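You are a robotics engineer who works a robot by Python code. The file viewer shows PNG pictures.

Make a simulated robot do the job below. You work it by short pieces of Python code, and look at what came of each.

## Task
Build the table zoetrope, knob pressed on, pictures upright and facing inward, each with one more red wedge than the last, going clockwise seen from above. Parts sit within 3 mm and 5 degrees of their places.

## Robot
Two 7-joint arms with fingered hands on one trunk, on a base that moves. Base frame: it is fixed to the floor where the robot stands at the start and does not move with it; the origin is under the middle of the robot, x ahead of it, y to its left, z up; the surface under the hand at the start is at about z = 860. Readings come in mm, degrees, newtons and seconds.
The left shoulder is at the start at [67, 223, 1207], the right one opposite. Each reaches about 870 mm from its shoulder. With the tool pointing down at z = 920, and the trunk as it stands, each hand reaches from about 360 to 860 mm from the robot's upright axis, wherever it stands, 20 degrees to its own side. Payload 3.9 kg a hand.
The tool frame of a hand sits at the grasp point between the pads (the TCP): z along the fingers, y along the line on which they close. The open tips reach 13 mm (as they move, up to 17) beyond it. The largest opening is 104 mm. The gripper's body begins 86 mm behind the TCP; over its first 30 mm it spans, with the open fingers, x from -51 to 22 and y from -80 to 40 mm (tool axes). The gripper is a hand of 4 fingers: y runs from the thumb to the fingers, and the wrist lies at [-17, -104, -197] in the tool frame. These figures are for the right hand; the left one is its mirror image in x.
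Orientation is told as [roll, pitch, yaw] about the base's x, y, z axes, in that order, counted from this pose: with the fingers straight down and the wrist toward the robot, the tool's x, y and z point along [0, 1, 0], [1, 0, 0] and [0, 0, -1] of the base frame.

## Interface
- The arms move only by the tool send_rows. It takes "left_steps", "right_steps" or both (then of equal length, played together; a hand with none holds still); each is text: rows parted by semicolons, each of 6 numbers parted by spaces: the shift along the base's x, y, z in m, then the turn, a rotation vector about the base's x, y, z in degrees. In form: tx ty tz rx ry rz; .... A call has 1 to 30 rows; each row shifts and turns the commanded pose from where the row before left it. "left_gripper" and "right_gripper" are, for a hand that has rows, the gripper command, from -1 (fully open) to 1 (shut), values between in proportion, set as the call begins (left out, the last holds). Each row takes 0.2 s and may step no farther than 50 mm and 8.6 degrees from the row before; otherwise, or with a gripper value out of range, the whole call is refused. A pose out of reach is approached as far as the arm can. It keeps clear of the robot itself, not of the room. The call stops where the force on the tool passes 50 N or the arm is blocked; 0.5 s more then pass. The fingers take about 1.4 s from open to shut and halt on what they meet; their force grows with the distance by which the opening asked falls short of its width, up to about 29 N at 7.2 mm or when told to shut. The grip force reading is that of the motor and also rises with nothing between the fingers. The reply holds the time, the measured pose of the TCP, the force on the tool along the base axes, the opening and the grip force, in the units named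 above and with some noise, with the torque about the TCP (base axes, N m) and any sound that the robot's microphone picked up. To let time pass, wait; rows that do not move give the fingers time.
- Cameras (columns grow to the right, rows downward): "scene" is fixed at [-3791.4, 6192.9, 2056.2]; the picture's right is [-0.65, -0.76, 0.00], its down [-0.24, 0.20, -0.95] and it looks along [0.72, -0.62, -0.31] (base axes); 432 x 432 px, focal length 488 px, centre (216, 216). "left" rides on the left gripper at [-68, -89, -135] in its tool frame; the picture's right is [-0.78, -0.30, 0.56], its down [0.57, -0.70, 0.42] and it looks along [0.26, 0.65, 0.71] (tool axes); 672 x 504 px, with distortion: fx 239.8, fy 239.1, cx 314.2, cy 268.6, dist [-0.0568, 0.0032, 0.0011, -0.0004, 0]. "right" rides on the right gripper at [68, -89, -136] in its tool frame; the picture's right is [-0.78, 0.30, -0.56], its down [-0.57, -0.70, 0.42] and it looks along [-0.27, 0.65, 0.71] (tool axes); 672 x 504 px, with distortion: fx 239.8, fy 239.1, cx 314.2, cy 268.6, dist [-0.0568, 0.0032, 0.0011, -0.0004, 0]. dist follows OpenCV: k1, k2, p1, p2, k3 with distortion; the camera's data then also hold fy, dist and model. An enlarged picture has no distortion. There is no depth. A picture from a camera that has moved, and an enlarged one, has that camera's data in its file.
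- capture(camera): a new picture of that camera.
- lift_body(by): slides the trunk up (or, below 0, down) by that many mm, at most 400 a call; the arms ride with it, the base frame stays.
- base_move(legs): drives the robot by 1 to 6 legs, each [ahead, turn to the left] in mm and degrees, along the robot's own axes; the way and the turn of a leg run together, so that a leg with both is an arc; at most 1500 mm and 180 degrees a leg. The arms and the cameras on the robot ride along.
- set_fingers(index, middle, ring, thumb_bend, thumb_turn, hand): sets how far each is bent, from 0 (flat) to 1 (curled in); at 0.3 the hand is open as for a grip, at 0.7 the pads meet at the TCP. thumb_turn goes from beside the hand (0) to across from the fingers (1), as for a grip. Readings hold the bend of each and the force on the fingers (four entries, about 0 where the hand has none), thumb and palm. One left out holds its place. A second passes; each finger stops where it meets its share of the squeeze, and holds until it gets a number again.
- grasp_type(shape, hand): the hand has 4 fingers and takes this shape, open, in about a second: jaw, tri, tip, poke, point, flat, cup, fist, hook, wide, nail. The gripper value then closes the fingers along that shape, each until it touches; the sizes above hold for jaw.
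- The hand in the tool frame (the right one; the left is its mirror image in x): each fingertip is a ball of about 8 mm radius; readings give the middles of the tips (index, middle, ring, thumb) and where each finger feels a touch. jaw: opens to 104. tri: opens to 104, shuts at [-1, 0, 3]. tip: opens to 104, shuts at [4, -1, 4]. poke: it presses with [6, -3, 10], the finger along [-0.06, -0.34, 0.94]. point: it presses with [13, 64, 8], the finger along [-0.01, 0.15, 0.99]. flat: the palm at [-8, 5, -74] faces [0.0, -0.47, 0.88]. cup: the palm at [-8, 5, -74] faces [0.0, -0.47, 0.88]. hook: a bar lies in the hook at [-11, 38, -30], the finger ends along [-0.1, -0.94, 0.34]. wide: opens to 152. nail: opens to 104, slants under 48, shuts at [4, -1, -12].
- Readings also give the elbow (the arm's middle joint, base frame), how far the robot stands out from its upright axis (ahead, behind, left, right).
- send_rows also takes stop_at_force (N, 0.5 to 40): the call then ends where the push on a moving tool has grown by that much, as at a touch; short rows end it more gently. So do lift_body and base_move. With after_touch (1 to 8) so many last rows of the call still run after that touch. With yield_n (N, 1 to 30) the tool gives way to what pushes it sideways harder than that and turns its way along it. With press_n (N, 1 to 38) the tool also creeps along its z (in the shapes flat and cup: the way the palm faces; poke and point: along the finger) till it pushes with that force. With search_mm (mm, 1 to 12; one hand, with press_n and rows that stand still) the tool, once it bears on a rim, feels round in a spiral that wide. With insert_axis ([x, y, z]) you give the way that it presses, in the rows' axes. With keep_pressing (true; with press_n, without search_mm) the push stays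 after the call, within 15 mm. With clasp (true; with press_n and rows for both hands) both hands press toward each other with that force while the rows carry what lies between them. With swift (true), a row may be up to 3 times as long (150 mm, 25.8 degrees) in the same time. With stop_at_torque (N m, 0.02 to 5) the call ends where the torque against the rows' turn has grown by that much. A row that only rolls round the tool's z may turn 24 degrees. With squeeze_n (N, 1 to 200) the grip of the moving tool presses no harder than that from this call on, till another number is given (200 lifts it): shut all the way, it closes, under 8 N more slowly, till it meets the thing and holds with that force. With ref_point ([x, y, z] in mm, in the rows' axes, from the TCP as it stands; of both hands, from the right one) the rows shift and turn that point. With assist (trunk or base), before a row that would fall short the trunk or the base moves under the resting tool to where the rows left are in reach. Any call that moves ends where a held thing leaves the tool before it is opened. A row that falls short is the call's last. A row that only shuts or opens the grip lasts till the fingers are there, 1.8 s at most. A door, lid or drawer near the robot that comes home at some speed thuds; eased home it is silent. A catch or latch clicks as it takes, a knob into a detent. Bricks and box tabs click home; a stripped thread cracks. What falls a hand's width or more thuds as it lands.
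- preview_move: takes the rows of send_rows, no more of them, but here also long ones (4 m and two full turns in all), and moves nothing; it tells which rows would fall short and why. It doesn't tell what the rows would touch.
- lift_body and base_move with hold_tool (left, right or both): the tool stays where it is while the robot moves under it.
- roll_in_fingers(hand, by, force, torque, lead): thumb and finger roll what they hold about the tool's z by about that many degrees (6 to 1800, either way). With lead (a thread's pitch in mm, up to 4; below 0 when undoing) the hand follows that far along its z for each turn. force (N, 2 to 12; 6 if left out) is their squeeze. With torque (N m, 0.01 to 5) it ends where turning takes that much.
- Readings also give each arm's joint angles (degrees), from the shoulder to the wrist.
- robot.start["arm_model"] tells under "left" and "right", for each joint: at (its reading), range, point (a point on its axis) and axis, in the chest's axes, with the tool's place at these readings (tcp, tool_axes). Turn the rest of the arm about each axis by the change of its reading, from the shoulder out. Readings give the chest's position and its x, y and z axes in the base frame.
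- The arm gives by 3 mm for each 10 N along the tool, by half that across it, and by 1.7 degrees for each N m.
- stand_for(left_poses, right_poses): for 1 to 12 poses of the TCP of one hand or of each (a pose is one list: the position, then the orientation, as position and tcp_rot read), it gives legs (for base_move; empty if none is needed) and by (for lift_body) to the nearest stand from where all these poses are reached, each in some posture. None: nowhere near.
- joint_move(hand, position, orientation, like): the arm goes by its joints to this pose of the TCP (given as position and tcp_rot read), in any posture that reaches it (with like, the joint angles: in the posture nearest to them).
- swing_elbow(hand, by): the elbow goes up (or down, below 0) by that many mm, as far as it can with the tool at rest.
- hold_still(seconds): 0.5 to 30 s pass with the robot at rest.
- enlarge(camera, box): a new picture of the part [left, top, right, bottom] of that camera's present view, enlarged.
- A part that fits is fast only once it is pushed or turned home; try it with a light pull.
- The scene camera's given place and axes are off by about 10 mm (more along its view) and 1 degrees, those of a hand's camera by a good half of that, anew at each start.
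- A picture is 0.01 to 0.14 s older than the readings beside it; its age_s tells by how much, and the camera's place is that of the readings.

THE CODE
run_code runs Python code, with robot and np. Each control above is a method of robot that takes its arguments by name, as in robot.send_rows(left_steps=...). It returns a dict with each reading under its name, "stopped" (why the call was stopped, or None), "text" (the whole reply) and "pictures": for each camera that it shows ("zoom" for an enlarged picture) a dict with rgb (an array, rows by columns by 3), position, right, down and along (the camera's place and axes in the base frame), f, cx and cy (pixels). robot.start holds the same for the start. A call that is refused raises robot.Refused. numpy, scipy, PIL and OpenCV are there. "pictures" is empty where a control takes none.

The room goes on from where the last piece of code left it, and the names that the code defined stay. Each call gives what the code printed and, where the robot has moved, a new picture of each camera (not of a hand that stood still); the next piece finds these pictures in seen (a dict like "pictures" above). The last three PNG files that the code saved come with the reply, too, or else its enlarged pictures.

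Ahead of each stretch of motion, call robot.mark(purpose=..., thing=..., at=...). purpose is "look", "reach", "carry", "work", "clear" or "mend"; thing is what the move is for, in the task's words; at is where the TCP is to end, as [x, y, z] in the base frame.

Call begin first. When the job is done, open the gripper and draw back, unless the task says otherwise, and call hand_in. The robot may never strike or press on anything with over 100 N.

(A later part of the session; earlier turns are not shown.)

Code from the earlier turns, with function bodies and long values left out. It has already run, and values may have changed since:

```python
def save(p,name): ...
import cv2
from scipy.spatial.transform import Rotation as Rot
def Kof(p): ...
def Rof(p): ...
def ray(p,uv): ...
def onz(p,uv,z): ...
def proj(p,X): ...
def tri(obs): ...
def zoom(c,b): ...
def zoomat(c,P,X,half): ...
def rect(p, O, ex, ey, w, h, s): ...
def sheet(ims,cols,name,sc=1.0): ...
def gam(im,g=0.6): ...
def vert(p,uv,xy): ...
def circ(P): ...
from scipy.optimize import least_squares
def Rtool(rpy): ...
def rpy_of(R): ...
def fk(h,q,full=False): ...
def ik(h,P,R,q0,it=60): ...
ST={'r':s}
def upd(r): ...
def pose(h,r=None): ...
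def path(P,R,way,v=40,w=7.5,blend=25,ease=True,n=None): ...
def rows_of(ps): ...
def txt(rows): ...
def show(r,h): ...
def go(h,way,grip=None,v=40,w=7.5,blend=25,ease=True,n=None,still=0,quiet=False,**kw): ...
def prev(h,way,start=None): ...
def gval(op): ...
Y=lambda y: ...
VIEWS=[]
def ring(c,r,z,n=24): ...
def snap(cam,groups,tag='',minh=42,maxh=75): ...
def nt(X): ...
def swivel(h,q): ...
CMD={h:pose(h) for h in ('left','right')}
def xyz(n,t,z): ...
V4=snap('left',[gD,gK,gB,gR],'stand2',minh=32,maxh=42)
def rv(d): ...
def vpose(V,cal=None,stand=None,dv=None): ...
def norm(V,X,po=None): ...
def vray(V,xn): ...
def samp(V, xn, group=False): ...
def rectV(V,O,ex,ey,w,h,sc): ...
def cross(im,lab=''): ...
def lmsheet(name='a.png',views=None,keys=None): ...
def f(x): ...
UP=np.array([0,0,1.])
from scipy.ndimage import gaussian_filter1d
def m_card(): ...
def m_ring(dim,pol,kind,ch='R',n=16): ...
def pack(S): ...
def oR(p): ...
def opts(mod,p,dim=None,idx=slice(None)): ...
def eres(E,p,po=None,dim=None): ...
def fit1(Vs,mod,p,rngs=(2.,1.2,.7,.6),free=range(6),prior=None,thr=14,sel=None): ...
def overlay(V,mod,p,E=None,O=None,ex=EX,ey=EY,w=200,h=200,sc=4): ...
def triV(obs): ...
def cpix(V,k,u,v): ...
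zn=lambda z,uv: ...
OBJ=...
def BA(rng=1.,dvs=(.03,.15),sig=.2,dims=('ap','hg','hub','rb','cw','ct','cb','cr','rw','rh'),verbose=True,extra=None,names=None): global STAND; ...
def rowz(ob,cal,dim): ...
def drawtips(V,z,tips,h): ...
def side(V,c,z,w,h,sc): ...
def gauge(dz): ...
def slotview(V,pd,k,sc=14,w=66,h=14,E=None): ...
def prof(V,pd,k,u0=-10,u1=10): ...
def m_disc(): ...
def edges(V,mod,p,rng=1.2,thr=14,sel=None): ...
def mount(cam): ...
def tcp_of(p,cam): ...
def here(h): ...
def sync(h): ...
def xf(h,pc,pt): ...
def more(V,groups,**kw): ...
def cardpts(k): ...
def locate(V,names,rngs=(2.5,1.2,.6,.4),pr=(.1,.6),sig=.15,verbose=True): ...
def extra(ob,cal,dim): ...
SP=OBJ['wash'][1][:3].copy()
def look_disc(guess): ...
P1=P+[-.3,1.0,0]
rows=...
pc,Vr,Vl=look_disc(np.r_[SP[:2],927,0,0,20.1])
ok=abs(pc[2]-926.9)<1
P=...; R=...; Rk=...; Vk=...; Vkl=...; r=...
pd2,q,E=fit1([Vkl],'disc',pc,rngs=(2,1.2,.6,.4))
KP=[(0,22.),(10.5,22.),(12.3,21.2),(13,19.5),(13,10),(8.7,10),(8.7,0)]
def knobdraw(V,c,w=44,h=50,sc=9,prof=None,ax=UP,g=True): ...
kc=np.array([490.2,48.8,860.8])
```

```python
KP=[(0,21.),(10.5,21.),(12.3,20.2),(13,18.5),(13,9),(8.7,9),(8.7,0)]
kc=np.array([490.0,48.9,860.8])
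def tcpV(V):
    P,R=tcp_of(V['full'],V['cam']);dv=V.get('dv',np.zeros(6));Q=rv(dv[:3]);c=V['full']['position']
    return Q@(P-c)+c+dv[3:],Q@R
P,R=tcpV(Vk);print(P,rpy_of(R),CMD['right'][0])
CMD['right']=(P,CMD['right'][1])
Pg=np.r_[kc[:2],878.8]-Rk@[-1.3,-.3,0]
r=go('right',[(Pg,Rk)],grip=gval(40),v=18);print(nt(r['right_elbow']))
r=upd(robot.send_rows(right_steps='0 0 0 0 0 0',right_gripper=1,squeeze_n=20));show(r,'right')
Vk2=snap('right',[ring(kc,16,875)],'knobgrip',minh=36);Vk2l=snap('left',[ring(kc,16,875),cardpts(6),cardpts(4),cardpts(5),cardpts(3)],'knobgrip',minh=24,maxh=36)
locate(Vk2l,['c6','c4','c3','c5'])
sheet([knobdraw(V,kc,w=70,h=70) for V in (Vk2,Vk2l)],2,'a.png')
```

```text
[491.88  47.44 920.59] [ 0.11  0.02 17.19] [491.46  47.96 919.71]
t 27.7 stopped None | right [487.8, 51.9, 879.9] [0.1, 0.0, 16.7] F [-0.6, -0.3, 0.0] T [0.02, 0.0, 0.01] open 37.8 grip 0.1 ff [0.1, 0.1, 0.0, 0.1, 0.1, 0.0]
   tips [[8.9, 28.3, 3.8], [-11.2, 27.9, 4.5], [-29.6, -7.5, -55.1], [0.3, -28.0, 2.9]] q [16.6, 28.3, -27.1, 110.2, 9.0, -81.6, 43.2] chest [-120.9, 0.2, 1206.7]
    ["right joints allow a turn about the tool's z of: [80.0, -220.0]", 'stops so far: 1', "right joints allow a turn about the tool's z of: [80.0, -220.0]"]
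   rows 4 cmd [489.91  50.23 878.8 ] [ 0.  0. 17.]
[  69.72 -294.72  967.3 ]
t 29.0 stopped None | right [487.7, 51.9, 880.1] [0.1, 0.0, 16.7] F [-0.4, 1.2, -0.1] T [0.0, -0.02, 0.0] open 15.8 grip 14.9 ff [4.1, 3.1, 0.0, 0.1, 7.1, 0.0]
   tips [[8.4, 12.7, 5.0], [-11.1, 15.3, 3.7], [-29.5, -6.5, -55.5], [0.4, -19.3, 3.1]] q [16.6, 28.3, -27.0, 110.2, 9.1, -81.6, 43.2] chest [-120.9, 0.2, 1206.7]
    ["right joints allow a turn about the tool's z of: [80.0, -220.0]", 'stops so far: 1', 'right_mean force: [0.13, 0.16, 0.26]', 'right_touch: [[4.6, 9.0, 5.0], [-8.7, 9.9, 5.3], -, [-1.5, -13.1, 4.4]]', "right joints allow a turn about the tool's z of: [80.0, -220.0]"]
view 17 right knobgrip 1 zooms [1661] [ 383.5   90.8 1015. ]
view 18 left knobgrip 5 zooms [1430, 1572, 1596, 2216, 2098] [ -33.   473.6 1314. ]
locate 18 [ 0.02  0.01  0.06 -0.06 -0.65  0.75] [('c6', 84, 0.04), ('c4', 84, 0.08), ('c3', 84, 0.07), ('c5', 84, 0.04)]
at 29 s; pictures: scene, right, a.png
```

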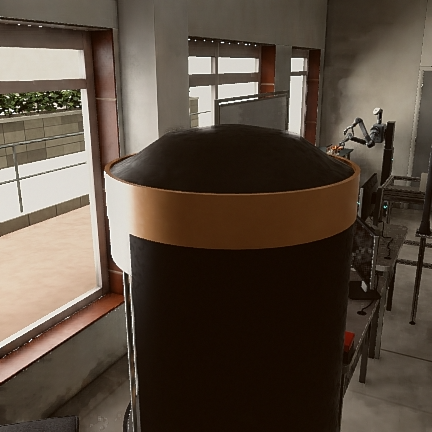

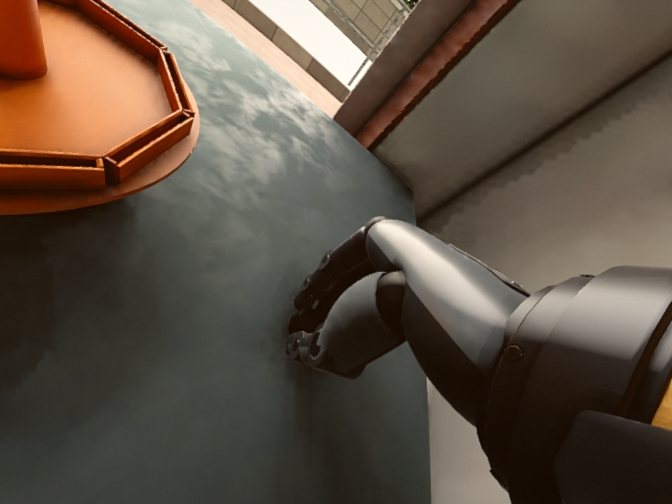

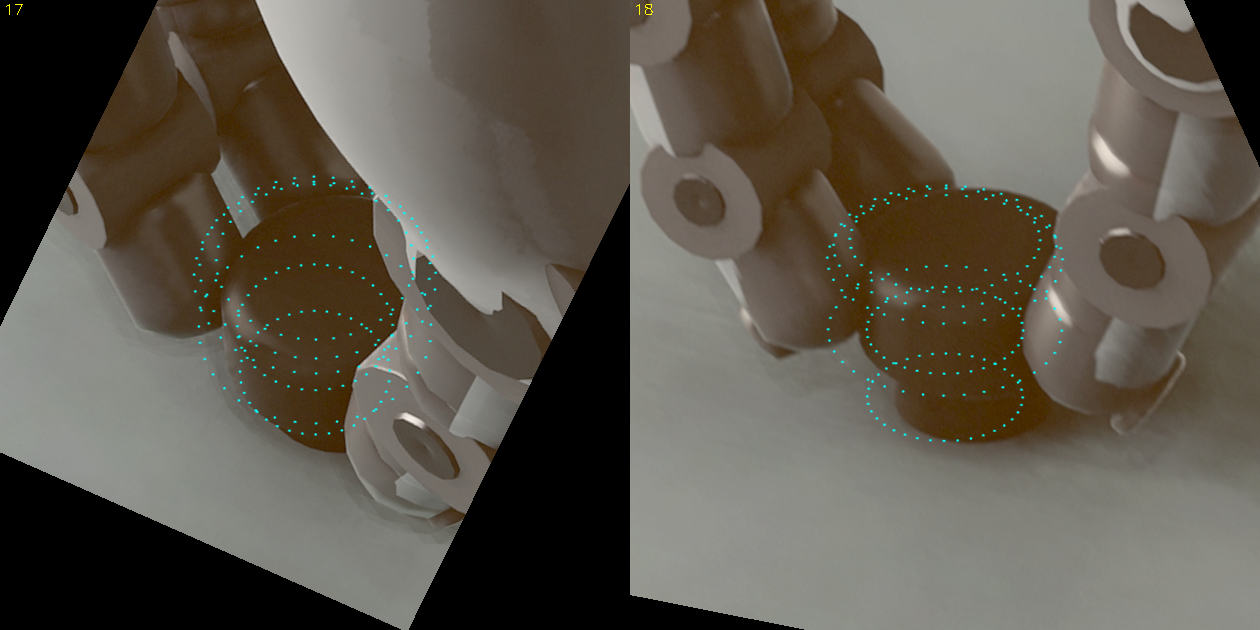

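```python
robot.mark(purpose='carry',thing='knob onto the spindle',at=[432,263,975])
P,R=here('right');CMD['right']=(P,CMD['right'][1]);print(P)
kin=np.array([-2.6,-1.5,19.0])
Pt=np.r_[SP[:2],969.5]-Rk@kin
r=go('right',[(P+[-3,12,75],Rk),(Pt+[8,-30,12],Rk),(Pt,Rk)],v=32,blend=45,still=2);print(nt(r['right_elbow']))
def look_knob():
    Vr=snap('right',[np.r_[ring(SP,16,985),ring(SP,16,950)],ring(pd2,85,927)]+[cardpts(k) for k in (6,1)],'k',minh=36,maxh=55)
    Vl=snap('left',[np.r_[ring(SP,16,985),ring(SP,16,950)]]+[cardpts(k) for k in (6,4,3,5)],'k',minh=24,maxh=36)
    locate(Vl,['c6','c4','c3','c5'])
    OBJ['dsc']=('disc',pd2,[]);locate(Vr,['dsc']);del OBJ['dsc']
    return Vr,Vl
Vr,Vl=look_knob();P,R=tcpV(Vr);kc=P+R@kin;print(P,kc,SP)
sheet([knobdraw(V,kc,w=60,h=80,sc=10,prof=KP+[(3,-kc[2]+964.2),(4,-kc[2]+963.2)]) for V in (Vr,Vl)],2,'a.png')
```

```text
[489.11  51.54 879.9 ]
t 31.6 stopped None | right [433.2, 263.3, 987.0] [0.1, 0.0, 16.7] F [-0.2, -0.8, -1.1] T [-0.01, 0.0, -0.02] open 13.2 grip 20.5 ff [9.6, 9.7, 0.0, 0.1, 18.2, 0.0]
   tips [[8.4, 12.7, 5.0], [-11.1, 15.3, 3.7], [-30.7, -4.6, -65.2], [-0.2, -18.2, 3.5]] q [49.5, 12.5, -44.9, 93.8, 12.6, -98.0, 62.8] chest [-120.9, -0.1, 1206.5]
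    ["right joints allow a turn about the tool's z of: [40.0, -140.0]", 'stops so far: 1', 'right_mean force: [-0.14, 0.25, -0.12]', 'right_touch: [[4.5, 8.5, 5.5], [-9.2, 11.5, 5.2], -, [-1.0, -12.9, 4.0]]', "right joints allow a turn about the tool's z of: [40.0, -140.0]"]
   rows 12 cmd [432.82 263.84 988.5 ] [ 0.  0. 17.]
[ 204.32 -183.78 1040.3 ]
view 19 right k 8 zooms [1530, 1024, 959, 1054, 1000, 1069, 1117, 1240] [ 326.1  302.3 1123.4]
view 20 left k 5 zooms [1530, 1595, 1616, 2098, 2216] [ -33.   473.3 1314.2]
locate 20 [ 0.02  0.    0.07  0.   -0.61  0.63] [('c6', 84, 0.06), ('c4', 84, 0.08), ('c3', 84, 0.07), ('c5', 84, 0.04)]
locate 19 [-0.07  0.06  0.06  1.98 -0.14 -0.5 ] [('dsc', 294, 0.04)]
[433.59 262.73 987.77] [432.9  259.81 968.77] [432.15 260.91 910.87]
at 32 s; pictures: scene, right, a.png
```

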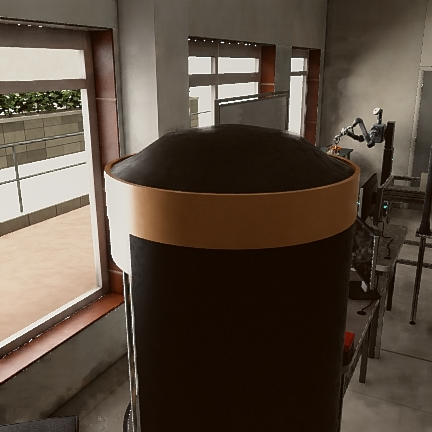

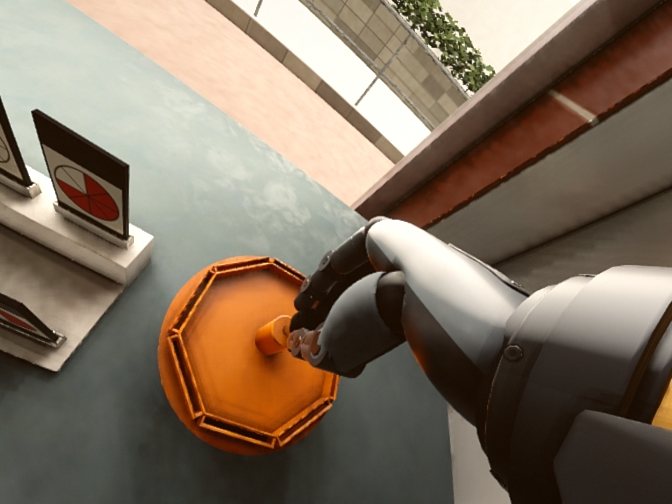

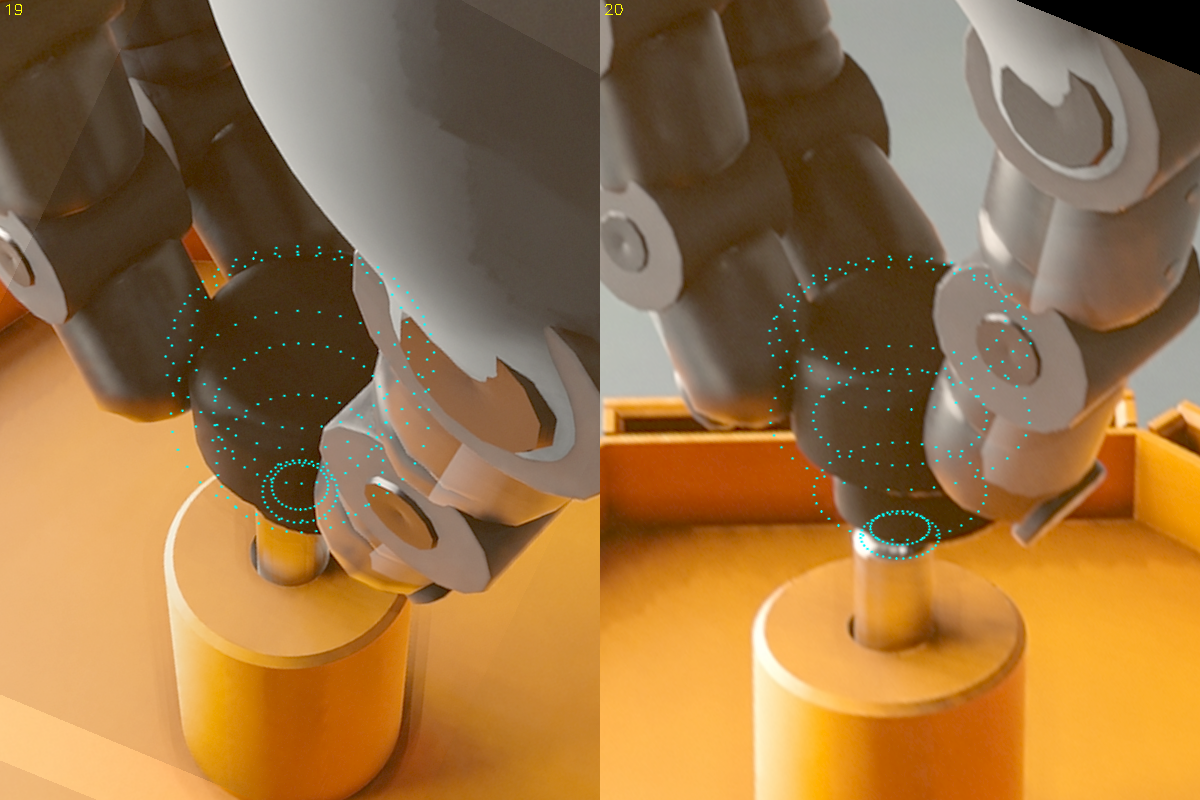

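```python
from scipy.spatial import ConvexHull
KD=np.array([13,21.,2.5,9,8.7,.3,.3])  # cap r, top, fillet, cap bottom, neck r, cap chamfer, neck chamfer
AA=np.linspace(0,2*np.pi,48,endpoint=False);CS=np.c_[np.cos(AA),np.sin(AA)]
def khulls(V,p,kd):
    r,H,fi,zb,rn,c1,c2=kd;R=rv([p[3],p[4],0])
    cap=[(r-fi+fi*np.cos(a),H-fi+fi*np.sin(a)) for a in np.radians([0,22,45,68,90])]+[(r,zb+c1),(r-c1,zb)]
    neck=[(rn,zb+2),(rn,c2),(rn-c2,0)];out=[]
    dist=np.linalg.norm(p[:3]-vpose(V)[0]);o,Rc=vpose(V)
    for pr in (cap,neck):
        X=np.concatenate([np.c_[CS*a,np.full(48,b)] for a,b in pr])@R.T+p[:3]
        out.append(toplane(V,X-o))
    return [ConvexHull(u) for u in out]
def toplane(V,v):
    m,ex,ey,d=V['kp'];o=vpose(V)[0];X=o+v*(((m-o)@d)/(v@d))[:,None];return np.c_[(X-m)@ex,(X-m)@ey]
def setplane(V,m):
    o=vpose(V)[0];d=(m-o)/np.linalg.norm(m-o);ex=np.cross(d,UP);ex/=np.linalg.norm(ex);V['kp']=(m,ex,np.cross(d,ex),d)
def ksd(H,u): return np.min([(u@h.equations[:,:2].T+h.equations[:,2]).max(1) for h in H],0)
def kedges(V,p,kd,rng,test):
    H=khulls(V,p,kd);m,ex,ey,d=V['kp'];U=[];N=[]
    for h in H:
        pts=h.points[h.vertices]
        for a,b in zip(pts,np.roll(pts,-1,0)):
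            L=np.linalg.norm(b-a);t=(b-a)/L
            for k in np.arange(np.random.rand()*.7,L,.7):U.append(a+t*k);N.append([t[1],-t[0]])
    U=np.array(U);N=np.array(N);k=ksd(H,U)>-.02;U=U[k];N=N[k]
    dd=np.arange(-rng-.6,rng+.601,.05);S=U[:,None]+N[:,None]*dd[None,:,None]
    c,g=samp(V,norm(V,m+S[...,:1]*ex+S[...,1:]*ey),True)
    gr=gaussian_filter1d(c.sum(2),2.5,axis=1,order=1,mode='nearest')/.05
    j=gr[:,12:-12].argmax(1)+12;i=np.arange(len(U));ok=g.all(1)&(gr[i,j]>=gr[i,j-1])&(gr[i,j]>=gr[i,j+1])&test(c[i,j-11],c[i,j+11])
    return (U+N*dd[j][:,None])[ok]
def kshow(V,p,kd,U,w=44,h=56,sc=10):
    m,ex,ey,d=V['kp'];im=gam(rectV(V,m,ex,ey,w,h,sc),.55)
    for hh in khulls(V,p,kd): cv2.polylines(im,[(((hh.points[hh.vertices]+[w/2,h/2])*sc-.5)*16).astype(np.int32)],True,(0,255,255),1,cv2.LINE_AA,4)
    for u in U: cv2.circle(im,tuple((((u+[w/2,h/2])*sc-.5)*16).astype(int)),20,(255,0,255),-1,cv2.LINE_AA,4)
    return im
ttab=lambda a,b:(a.sum(1)<130)&(b.sum(1)>a.sum(1)+70)
thand=lambda a,b:(a.max(1)<55)&(b[:,0]>120)
pk=np.r_[490.,48.9,860.8,0,0];TV=[VIEWS[0],VIEWS[1],VIEWS[2],V4,Vk,Vkl]
for V in TV:setplane(V,pk[:3]+UP*11)
for rg in (1,.5):
    Us=[kedges(V,pk,KD,rg,ttab) for V in TV]
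    o=least_squares(lambda x:np.r_[np.concatenate([ksd(khulls(V,np.r_[x[:3],0,0],x[3:]),U) for V,U in zip(TV,Us)]),(x[2]-860.8)*3,(x[-2:]-.3)*.5],np.r_[pk[:3],KD],loss='cauchy',f_scale=.15,diff_step=1e-4)
    pk[:3]=o.x[:3];KD=o.x[3:]
print(pk,KD,np.median(abs(o.fun)))
sheet([kshow(V,pk,KD,U) for V,U in zip(TV,Us)],3,'b.png')
def fitknob(Vs,p,rngs=(1.5,.8,.5),tp=3.,free=5):
    p=np.array(p,float)
    for V in Vs:setplane(V,p[:3]+UP*6)
    for rg in rngs:
        Us=[kedges(V,p,KD,rg,thand) for V in Vs]
        o=least_squares(lambda x:np.r_[np.concatenate([ksd(khulls(V,x+[p0_,p1_,p2_,0,0],KD),U) for V,U in zip(Vs,Us)]),x[3:]/tp*.2] if False else np.r_[np.concatenate([ksd(khulls(V,p+x-1,KD),U) for V,U in zip(Vs,Us)]),(p+x-1)[3:]/tp*.2],np.ones(5),loss='cauchy',f_scale=.2,diff_step=1e-2)
        p=p+o.x-1
    print('knob',p,[len(U) for U in Us],np.median(abs(o.fun)))
    sheet([kshow(V,p,KD,U,sc=14) for V,U in zip(Vs,Us)],2,'a.png');return p
pk=fitknob([Vr,Vl],np.r_[kc+[-1.2,-2.0,0],0,0])
print(pk[:3]-SP-UP*53.3)
```

```text
[490.4   48.6  860.57   0.     0.  ] [12.82 20.58  2.    8.71  8.86  0.28 -0.  ] 0.05378306758325646
knob [432.33 257.43 967.97  -1.86   0.55] [15, 21] 0.04338347191306546
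[ 0.18 -3.49  3.8 ]
at 32 s; pictures: b.png, a.png
```

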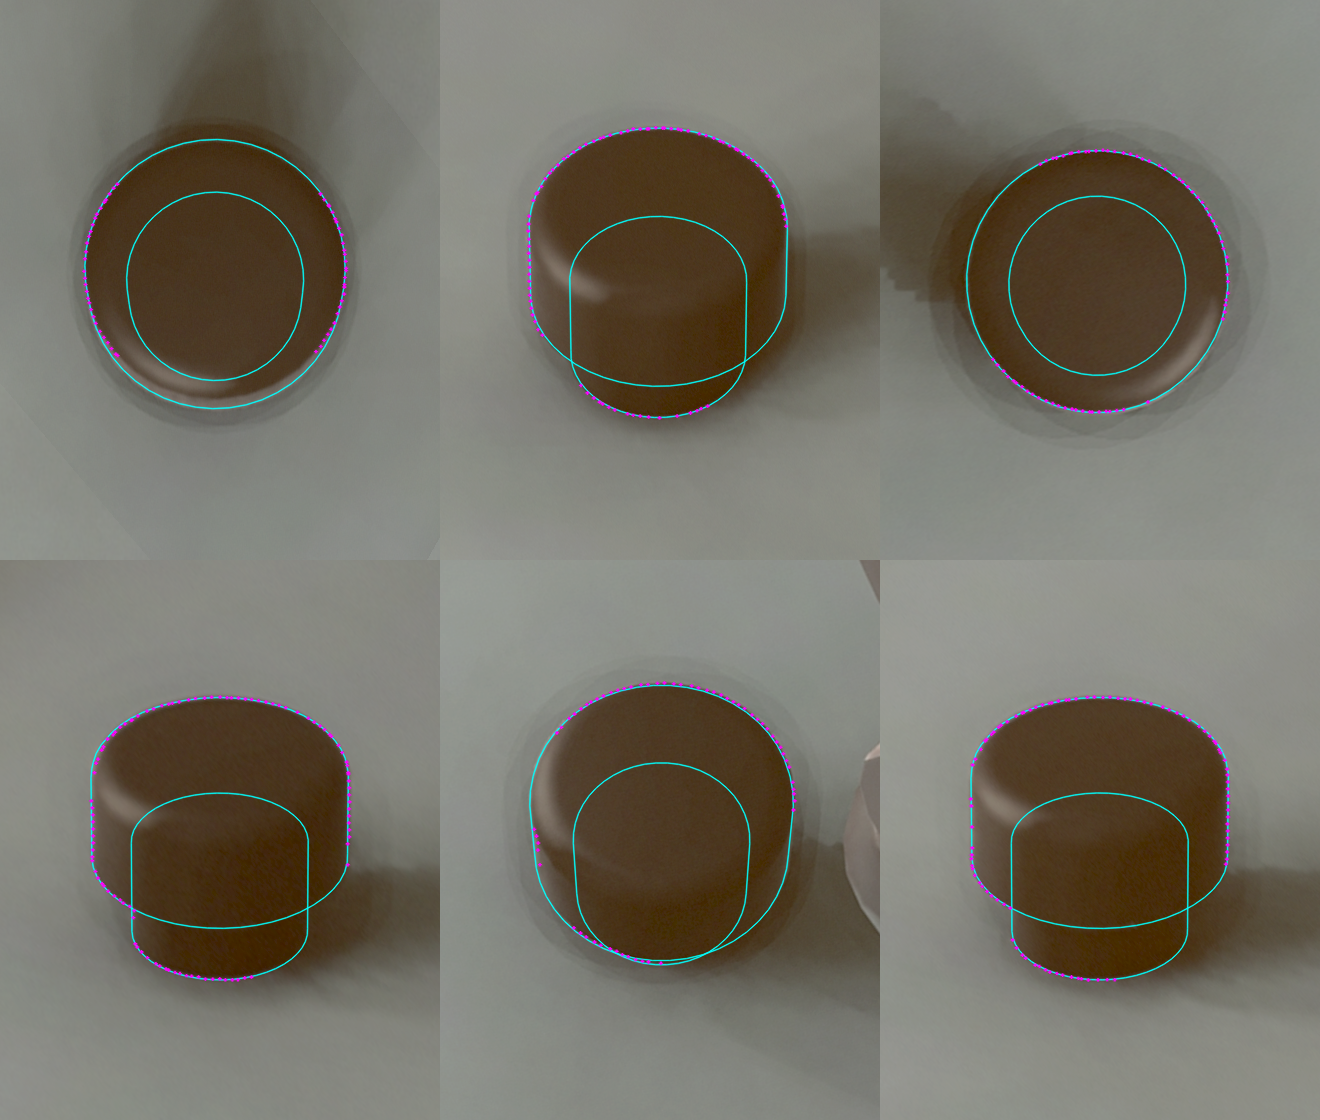

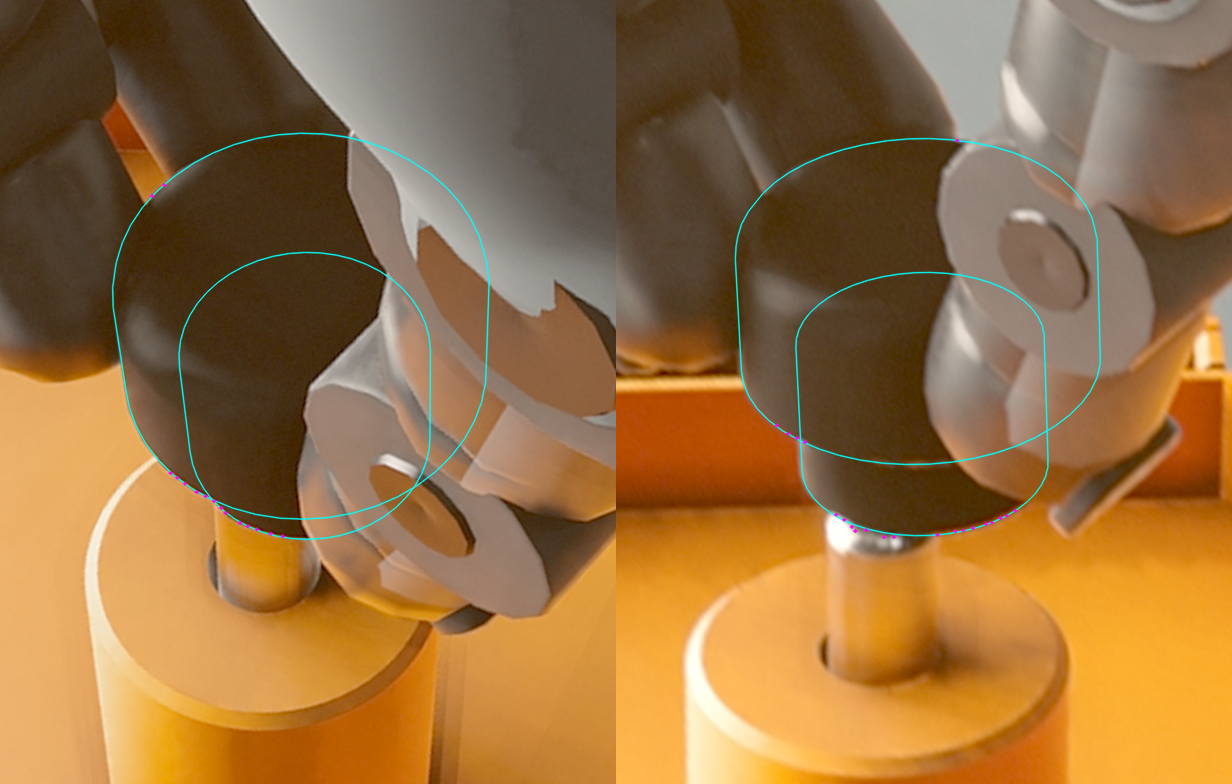

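```python
thand=lambda a,b:(a.max(1)<60)&(b[:,0]>85)&(b[:,0]>b[:,2]+40)
pk=fitknob([Vr,Vl],pk,rngs=(.6,.5))
r=go('right',[xf('right',np.r_[pk,0],np.r_[SP[:2],966.8,0,0,0])],n=3,still=2)
Vr,Vl=look_knob()
pk=fitknob([Vr,Vl],np.r_[SP[:2],966.8,0,0],rngs=(2,1.2,.6,.5));print(pk[:3]-SP-UP*53.3)
```

```text
knob [432.27 257.47 968.11  -1.73   0.11] [23, 17] 0.03979430761803027
t 32.6 stopped None | right [432.4, 265.4, 987.6] [1.6, -0.3, 16.6] F [-0.9, 0.3, -0.3] T [-0.01, 0.01, 0.02] open 13.2 grip 20.2 ff [9.5, 9.9, 0.0, 0.0, 18.0, 0.0]
   tips [[8.4, 12.7, 5.0], [-11.1, 15.3, 3.7], [-30.7, -4.6, -65.2], [-0.2, -18.2, 3.5]] q [48.9, 12.5, -44.6, 94.3, 12.4, -96.9, 63.3] chest [-120.9, 0.3, 1206.5]
    ["right joints allow a turn about the tool's z of: [40.0, -140.0]", 'stops so far: 1', 'right_mean force: [0.26, 0.2, -0.16]', 'right_touch: [[3.7, 8.7, 4.5], [-9.3, 11.4, 4.6], -, [-1.3, -11.8, 3.6]]', "right joints allow a turn about the tool's z of: [40.0, -140.0]"]
   rows 5 cmd [432.67 266.67 987.37] [ 1.63 -0.61 16.99]
view 21 right k 8 zooms [1527, 1024, 957, 1047, 996, 1092, 1137, 922] [ 327.   301.5 1123.4]
view 22 left k 5 zooms [1530, 1572, 1596, 2098, 2216] [ -33.1  473.7 1314. ]
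locate 22 [ 0.02  0.01  0.06  0.06 -0.57  0.71] [('c6', 84, 0.03), ('c4', 84, 0.08), ('c3', 84, 0.07), ('c5', 84, 0.03)]
locate 21 [-0.06 -0.05  0.03  0.96 -0.03  0.55] [('dsc', 294, 0.04)]
knob [431.8  260.8  967.82  -0.13  -0.22] [19, 36] 0.048169840084856475
[-0.35 -0.11  3.65]
at 33 s; pictures: scene, a.png
```

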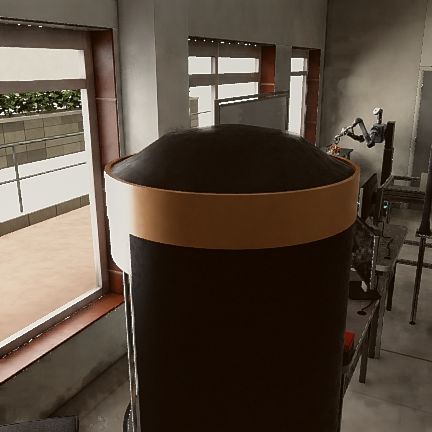

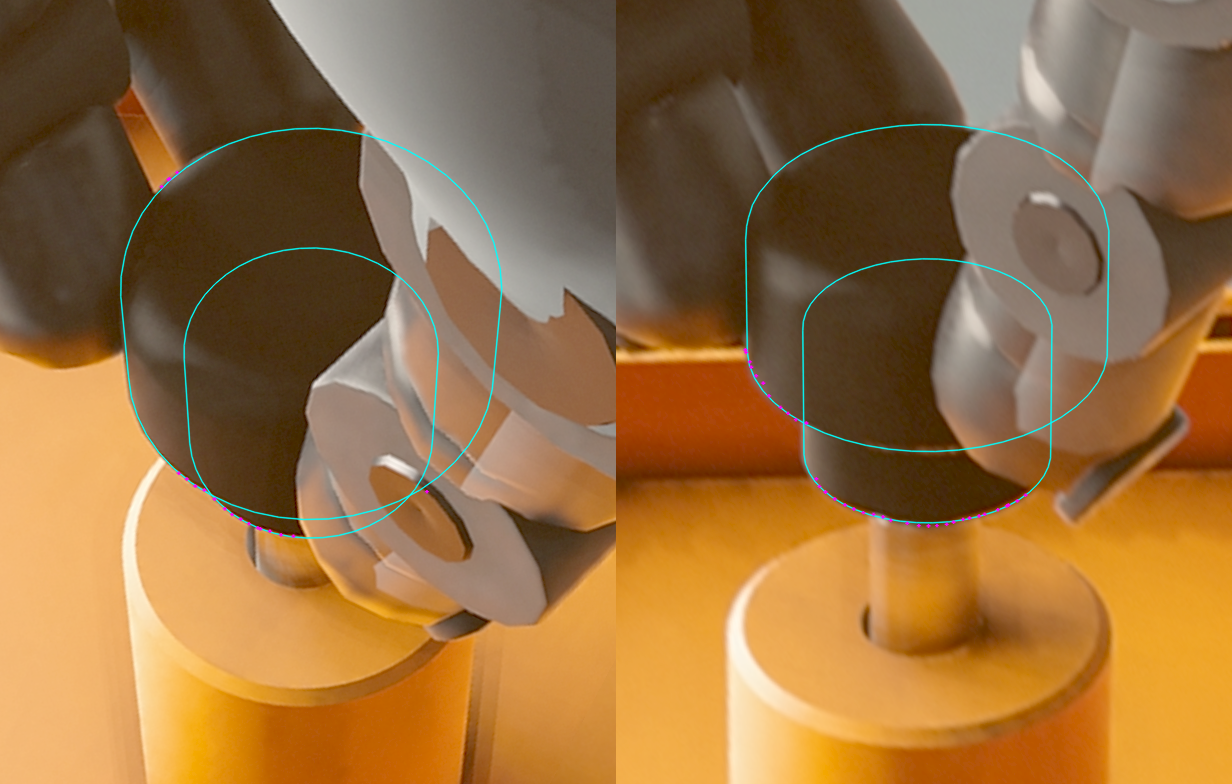

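```python
robot.mark(purpose='work',thing='press the knob on',at=[432,265,973])
P,R=CMD['right']
rows=[np.r_[.0002,0,-.002,0,0,0]]+[np.r_[0,0,-.0015,0,0,0]]*10
r=upd(robot.send_rows(right_steps=txt(rows),stop_at_force=10));show(r,'right')
CMD['right']=pose('right') if r['stopped'] else (P+[0.2,0,-17],R)
Vr,Vl=look_knob();Pn,Rn=tcpV(Vr)
pk=fitknob([Vr,Vl],np.r_[SP[:2],Pn[2]-19.5,0,0],rngs=(3,2,1.2,.6,.5));print(pk[:3]-SP-UP*53.3)
```

```text
t 35.1 stopped None | right [432.0, 267.2, 972.2] [1.5, -0.4, 16.8] F [-0.5, -1.1, 6.1] T [0.0, -0.02, -0.05] open 13.1 grip 20.2 ff [10.1, 11.4, 0.0, 0.0, 20.9, 0.0]
   tips [[8.0, 11.7, 4.0], [-11.1, 15.3, 3.7], [-30.7, -4.6, -65.2], [-0.8, -18.0, 3.0]] q [47.7, 12.5, -45.5, 93.5, 11.4, -95.1, 63.8] chest [-121.4, -0.1, 1206.6]
    ["right joints allow a turn about the tool's z of: [40.0, -140.0]", 'heard: snap', 'stops so far: 1', 'right_touch: [[3.5, 8.3, 5.1], [-8.9, 11.1, 5.0], -, [-1.8, -12.4, 2.2]]', "right joints allow a turn about the tool's z of: [40.0, -140.0]"]
view 23 right k 10 zooms [1455, 1451, 1417, 1315, 1481, 1451, 1365, 1020, 1070, 1236] [ 326.5  302.5 1109.1]
view 24 left k 5 zooms [1527, 1595, 1616, 2098, 2216] [ -33.5  473.2 1314.2]
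locate 24 [ 0.02 -0.    0.06 -0.06 -0.59  0.6 ] [('c6', 84, 0.05), ('c4', 84, 0.08), ('c3', 84, 0.07), ('c5', 84, 0.03)]
locate 23 [-0.06 -0.01 -0.04  1.02 -0.39  0.2 ] [('dsc', 262, 0.04)]
knob [431.82 261.08 954.13  -0.16  -0.36] [17, 28] 0.02181054014062056
[ -0.33   0.16 -10.04]
at 35 s; pictures: scene, right, a.png
```

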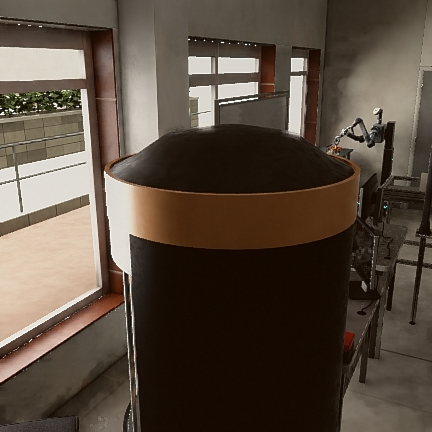

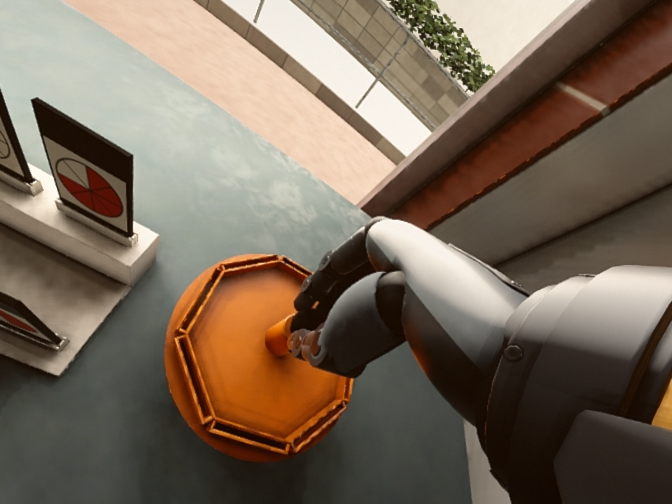

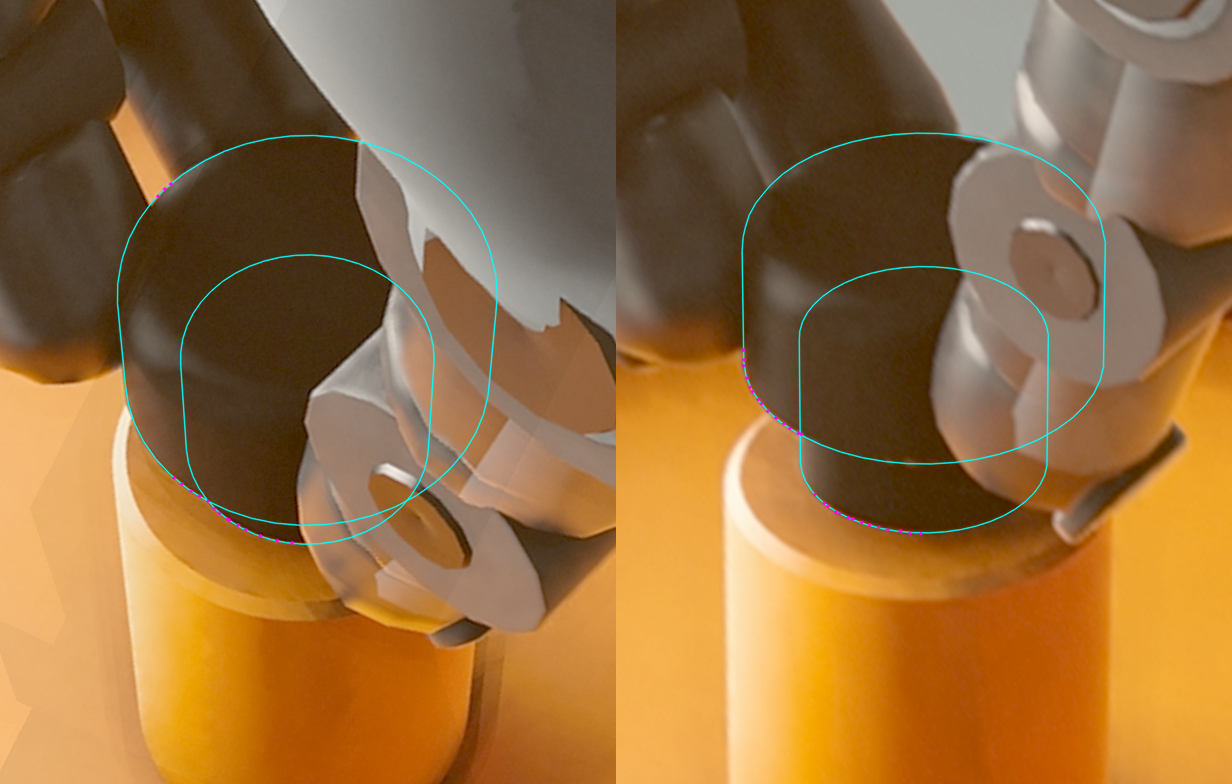

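```python
robot.mark(purpose='work',thing='try the knob with a light pull',at=[432,266,976])
P,R=CMD['right']
rows=[np.r_[0,0,.0013,0,0,0]]*4+[np.zeros(6)]*2
r=upd(robot.send_rows(right_steps=txt(rows),stop_at_force=12));show(r,'right')
CMD['right']=pose('right') if r['stopped'] else (P+[0,0,5.2],R)
Vr,Vl=look_knob()
pk=fitknob([Vr,Vl],pk,rngs=(3,2,1.2,.6,.5));print(pk[:3]-SP-UP*53.3)
```

```text
t 36.5 stopped None | right [432.3, 267.4, 972.4] [1.5, -0.2, 16.7] F [-0.5, -1.3, -4.8] T [-0.02, -0.01, -0.05] open 13.0 grip 20.0 ff [9.1, 10.1, 0.1, 0.1, 18.9, 0.0]
   tips [[8.0, 11.7, 4.0], [-11.1, 15.3, 3.7], [-30.7, -4.6, -65.2], [-0.8, -18.0, 3.0]] q [47.8, 12.4, -45.4, 93.6, 11.6, -95.5, 63.7] chest [-120.8, -0.1, 1207.2]
    ["right joints allow a turn about the tool's z of: [40.0, -140.0]", 'stops so far: 1', 'right_mean force: [-0.61, -0.79, -2.87]', 'right_touch: [[4.4, 8.4, 5.1], [-8.6, 10.5, 4.6], -, [-1.9, -12.1, 2.3]]', "right joints allow a turn about the tool's z of: [40.0, -140.0]"]
view 25 right k 10 zooms [1473, 1459, 1434, 1315, 1481, 1466, 1367, 1019, 1068, 1237] [ 327.4  302.5 1111. ]
view 26 left k 5 zooms [1525, 1572, 1612, 2098, 2182] [ -32.8  473.8 1314.1]
locate 26 [ 0.02 -0.    0.08 -0.13 -0.76  0.64] [('c6', 84, 0.05), ('c4', 84, 0.1), ('c3', 84, 0.09), ('c5', 84, 0.08)]
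locate 25 [-0.08  0.06 -0.03  0.83 -0.14 -0.59] [('dsc', 269, 0.04)]
knob [432.02 261.05 953.87  -0.03  -0.2 ] [22, 21] 0.0096281230746591
[ -0.13   0.13 -10.3 ]
at 37 s; pictures: scene, a.png
```

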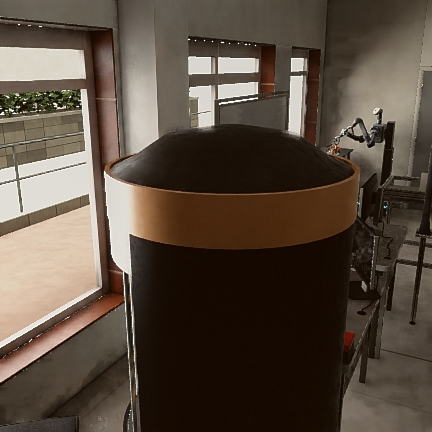

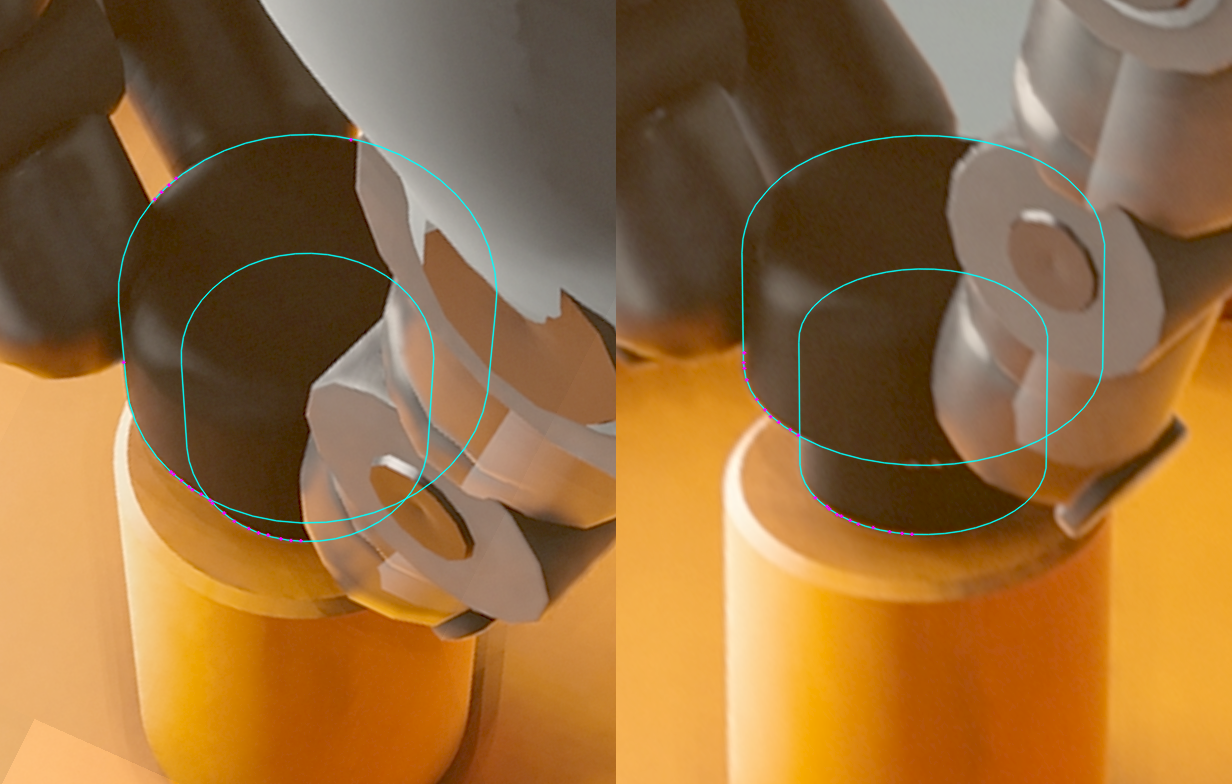

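```python
def cardview(V,p,w=80,h=120,sc=6,dx=0):
    R=oR(p);im=gam(rectV(V,p[:3]+R[:,0]*dx,-R[:,1],-R[:,2],w,h,sc),.6)
    for k in range(-60,61,10): cv2.line(im,(0,int((h/2-k)*sc)),(8,int((h/2-k)*sc)),(0,255,255))
    return im
ims=[cardview(V,OBJ[k][1]) for V,k in ((VIEWS[12],'c6'),(VIEWS[13],'c6'),(VIEWS[12],'c4'))];sheet(ims,3,'a.png')
for im in ims:
    col=gaussian_filter1d(im[:,200:280].astype(float).mean((1,2)),1,order=1);row=gaussian_filter1d(im[100:160].astype(float).mean((0,2)),1,order=1)
    print([(round(60-(i+.5)/6,1),int(col[i])) for i in range(1,719) if abs(col[i])>2.5 and abs(col[i])>=max(abs(col[i-1]),abs(col[i+1])) and (i<200 or i>520)])
    print([(round((i+.5)/6-40,1),int(row[i])) for i in range(1,479) if abs(row[i])>1.5 and abs(row[i])>=max(abs(row[i-1]),abs(row[i+1]))])
def iks(h,P,R,q0,sw,chz):
    A=np.array(ST['r']['chest axes']);c=np.r_[ST['r']['chest position'][:2],chz];Pl=A@(P-c);Rl=A@R
    def f(q):
        p,r_=fk(h,q);return np.r_[(p-Pl)/100,Rot.from_matrix(Rl@r_.T).as_rotvec(),(swivel(h,q)[0]-sw)/200]
    o=least_squares(f,q0,max_nfev=30);return o.x,o.cost
for chz in (1206,1320):
    print(chz);q=np.array([10,40,-20,110,10,-80,50.])
    for nm,P,y in [('c5',np.r_[OBJ['c5'][1][:2],955],22),('c4',np.r_[OBJ['c4'][1][:2],955],22),('c4up',np.r_[OBJ['c4'][1][:2],1095],22)]+[('s',np.r_[SP[:2]+78*np.array([np.cos(np.radians(y)),np.sin(np.radians(y))]),z],y) for y,z in ((67,1000),(67,1100),(22,1100),(-23,1100),(-68,1100),(-113,1100),(-113,1000),(-158,1100),(-158,1000),(-203,1000))]:
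        q,c=iks('left',P,Y(y),q,30,chz);print('  ',nm,y,P[2],q.round(),round(c,5))
```

```text
[(53.1, -21), (50.6, -14), (28.2, 21), (-28.2, -19), (-33.8, 8), (-35.2, 15)]
[(-29.6, -27), (-28.1, -17), (27.6, 39)]
[(52.6, -33), (50.6, -26), (28.1, 41), (-28.1, -39), (-28.8, 2), (-34.6, 18), (-35.4, 4), (-36.2, 27), (-45.8, -2), (-47.1, -3), (-47.8, -3), (-48.2, 6), (-48.8, -9), (-51.8, 3)]
[(-27.6, -63), (28.4, 5), (31.4, 60)]
[(54.6, -14), (50.8, -8), (28.2, 18), (-28.4, -13), (-34.4, 2), (-36.2, 13), (-48.8, -3)]
[(-32.6, 1), (-30.6, 4), (-30.1, -11), (-28.1, -10), (26.9, -1), (27.6, 36)]
1206
   c5 22 955.0 [  9.  38.  15. 109.  39. -85.   2.] 0.0
   c4 22 955.0 [ 15.  29. -17. 123.  17. -92.  32.] 0.0
   c4up 22 1095.0 [  33.   32.  -10.  126.   30. -112.   35.] 0.0
   s 67 1000.0 [  53.   11.  -34.   78.    2. -110.   80.] 0.0
   s 67 1100.0 [  63.   11.  -29.   78.    5. -118.   75.] 0.0
   s 22 1100.0 [ 62.  13. -27.  82.  20. -98.  41.] 0.0
   s -23 1100.0 [ 63.  14. -24.  82.  45. -90.   4.] 0.0
   s -68 1100.0 [ 67.  13. -20.  76.  70. -99. -34.] 0.0
   s -113 1100.0 [  71.   10.  -17.   70.   85. -121.  -67.] 0.0
   s -113 1000.0 [  61.    9.  -23.   71.   79. -115.  -75.] 0.0
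   s -158 1100.0 [  72.    8.  -17.   68.   88. -147. -101.] 0.0
   s -158 1000.0 [  62.    7.  -24.   69.   76. -140. -112.] 0.0
   s -203 1000.0 [  60.    7.  -31.   71.   46. -151. -173.] 0.0
1320
   c5 22 955.0 [  3.  32.  10. 100.  34. -70.  -3.] 0.0
   c4 22 955.0 [  6.  28. -22. 114.   9. -74.  32.] 0.0
   c4up 22 1095.0 [ 18.  30. -15. 125.  19. -96.  32.] 0.0
   s 67 1000.0 [ 45.  10. -40.  72.  -1. -98.  86.] 0.0
   s 67 1100.0 [  52.   11.  -35.   78.    2. -109.   81.] 0.0
   s 22 1100.0 [ 50.  13. -33.  82.  15. -87.  44.] 0.0
   s -23 1100.0 [ 52.  13. -29.  82.  40. -79.   1.] 0.0
   s -68 1100.0 [ 56.  12. -25.  77.  65. -91. -41.] 0.0
   s -113 1100.0 [  60.    9.  -24.   70.   78. -114.  -77.] 0.0
   s -113 1000.0 [  54.    7.  -29.   63.   72. -106.  -87.] 0.0
   s -158 1100.0 [  61.    7.  -25.   69.   75. -138. -114.] 0.0
   s -158 1000.0 [  56.    5.  -32.   61.   65. -128. -126.] 0.0
   s -203 1000.0 [  53.    5.  -38.   63.   38. -137. -179.] 0.0
at 37 s; pictures: a.png
```

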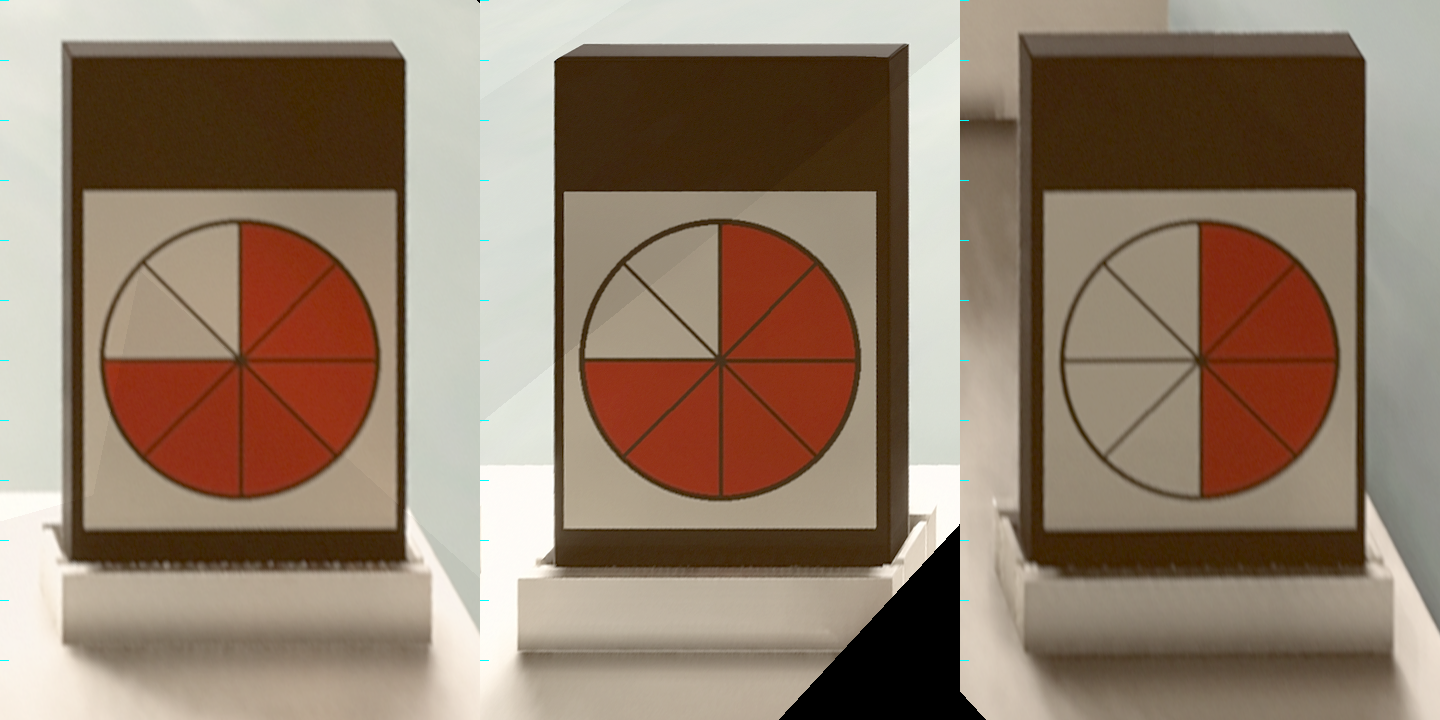

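```python
def go2(wl,wr,gl=None,gr=None,v=42,w=7.5,blend=45,still=1,**kw):
    n=max(len(path(*CMD['left'],wl,v,w,blend)),len(path(*CMD['right'],wr,v,w,blend)))-1
    a={};E={}
    for h,wy,g in (('left',wl,gl),('right',wr,gr)):
        ps=path(*CMD[h],wy,v,w,blend,n=n);a[h+'_steps']=txt(rows_of(ps)+[np.zeros(6)]*still);E[h]=ps[-1]
        if g is not None:a[h+'_gripper']=g
    r=upd(robot.send_rows(**a,**kw))
    for h in E: CMD[h]=E[h] if not r['stopped'] else pose(h);show(r,h)
    return r
robot.mark(purpose='clear',thing='knob',at=[432,266,1085])
r=upd(robot.send_rows(right_steps='0 0 0 0 0 0',right_gripper=gval(46)));show(r,'right')
assert r['right_opening']>38
r=upd(robot.lift_body(by=110));show(r,'right');show(r,'left')
CMD={h:here(h) for h in ('left','right')};print([(c[0],rpy_of(c[1])) for c in CMD.values()])
CT=50.7
def grip_pose(k):
    p=OBJ['c%d'%k][1];R=Y(p[5]);return p[:3]+oR(p)@[2.0,0,CT-8.5],R
Pg,Rc=grip_pose(8)
prev('left',[(Pg+[0,0,60],Rc),(Pg,Rc)]);prev('right',[(xyz(545,-132,1085),Y(50))])
```

```text
t 38.2 stopped None | right [431.5, 266.8, 975.7] [1.5, -0.3, 16.8] F [1.0, -0.5, 0.3] T [0.03, 0.01, -0.03] open 45.3 grip 0.0 ff [0.1, 0.1, 0.0, 0.0, 0.0, 0.1]
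   tips [[10.1, 30.2, 4.7], [-10.7, 31.1, 3.9], [-29.8, -6.7, -54.1], [0.3, -32.3, 3.4]] q [47.9, 12.4, -45.3, 93.6, 11.6, -95.5, 63.6] chest [-121.1, -0.1, 1207.2]
    ["right joints allow a turn about the tool's z of: [40.0, -140.0]", 'stops so far: 1', 'right_mean force: [-0.24, -0.12, -1.11]', "right joints allow a turn about the tool's z of: [40.0, -140.0]"]
t 40.1 stopped None | right [432.2, 266.6, 1084.3] [1.4, -0.4, 16.7] F [0.5, -0.4, 0.2] T [0.0, -0.01, -0.01] open 45.4 grip 0.0 ff [0.0, 0.0, 0.0, 0.1, 0.1, 0.0]
   tips [[10.1, 30.2, 4.7], [-10.7, 31.1, 3.9], [-29.8, -6.7, -54.1], [0.3, -32.3, 3.4]] q [47.9, 12.9, -45.7, 93.9, 12.0, -95.3, 64.0] chest [-121.2, 1.2, 1318.0]
    ['stops so far: 1']
t 40.1 stopped None | left [22.5, 569.8, 1288.9] [0.0, 0.0, 22.3] F [-0.3, 0.7, -0.6] T [-0.02, -0.02, -0.02] open 103.9 grip 0.0 ff [0.0, 0.0, 0.1, 0.0, 0.1, 0.0]
   tips [[-12.2, 59.5, 2.9], [11.1, 60.4, 4.2], [34.7, 60.2, -0.3], [0.6, -59.7, 0.5]] q [-7.5, 58.3, 59.3, 133.4, 81.7, -112.1, 15.0] chest [-121.2, 1.2, 1318.0]
    ['stops so far: 1']
[(array([  22.6 ,  570.69, 1288.6 ]), array([-0.07, -0.02, 22.4 ])), (array([ 433.43,  264.18, 1084.62]), array([ 1.52, -0.33, 16.73]))]
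every row is in reach
left fingertips at the last pose, as now bent (base frame): [[386.0, 594.0, 992.0], [379.0, 616.0, 991.0], [370.0, 638.0, 995.0], [272.0, 561.0, 994.0]]
every row is in reach
right fingertips at the last pose, as now bent (base frame): [[564.0, 118.0, 1082.0], [581.0, 106.0, 1082.0], [571.0, 64.0, 1139.0], [532.0, 64.0, 1082.0]]
at 40 s; pictures: scene, right, left
```

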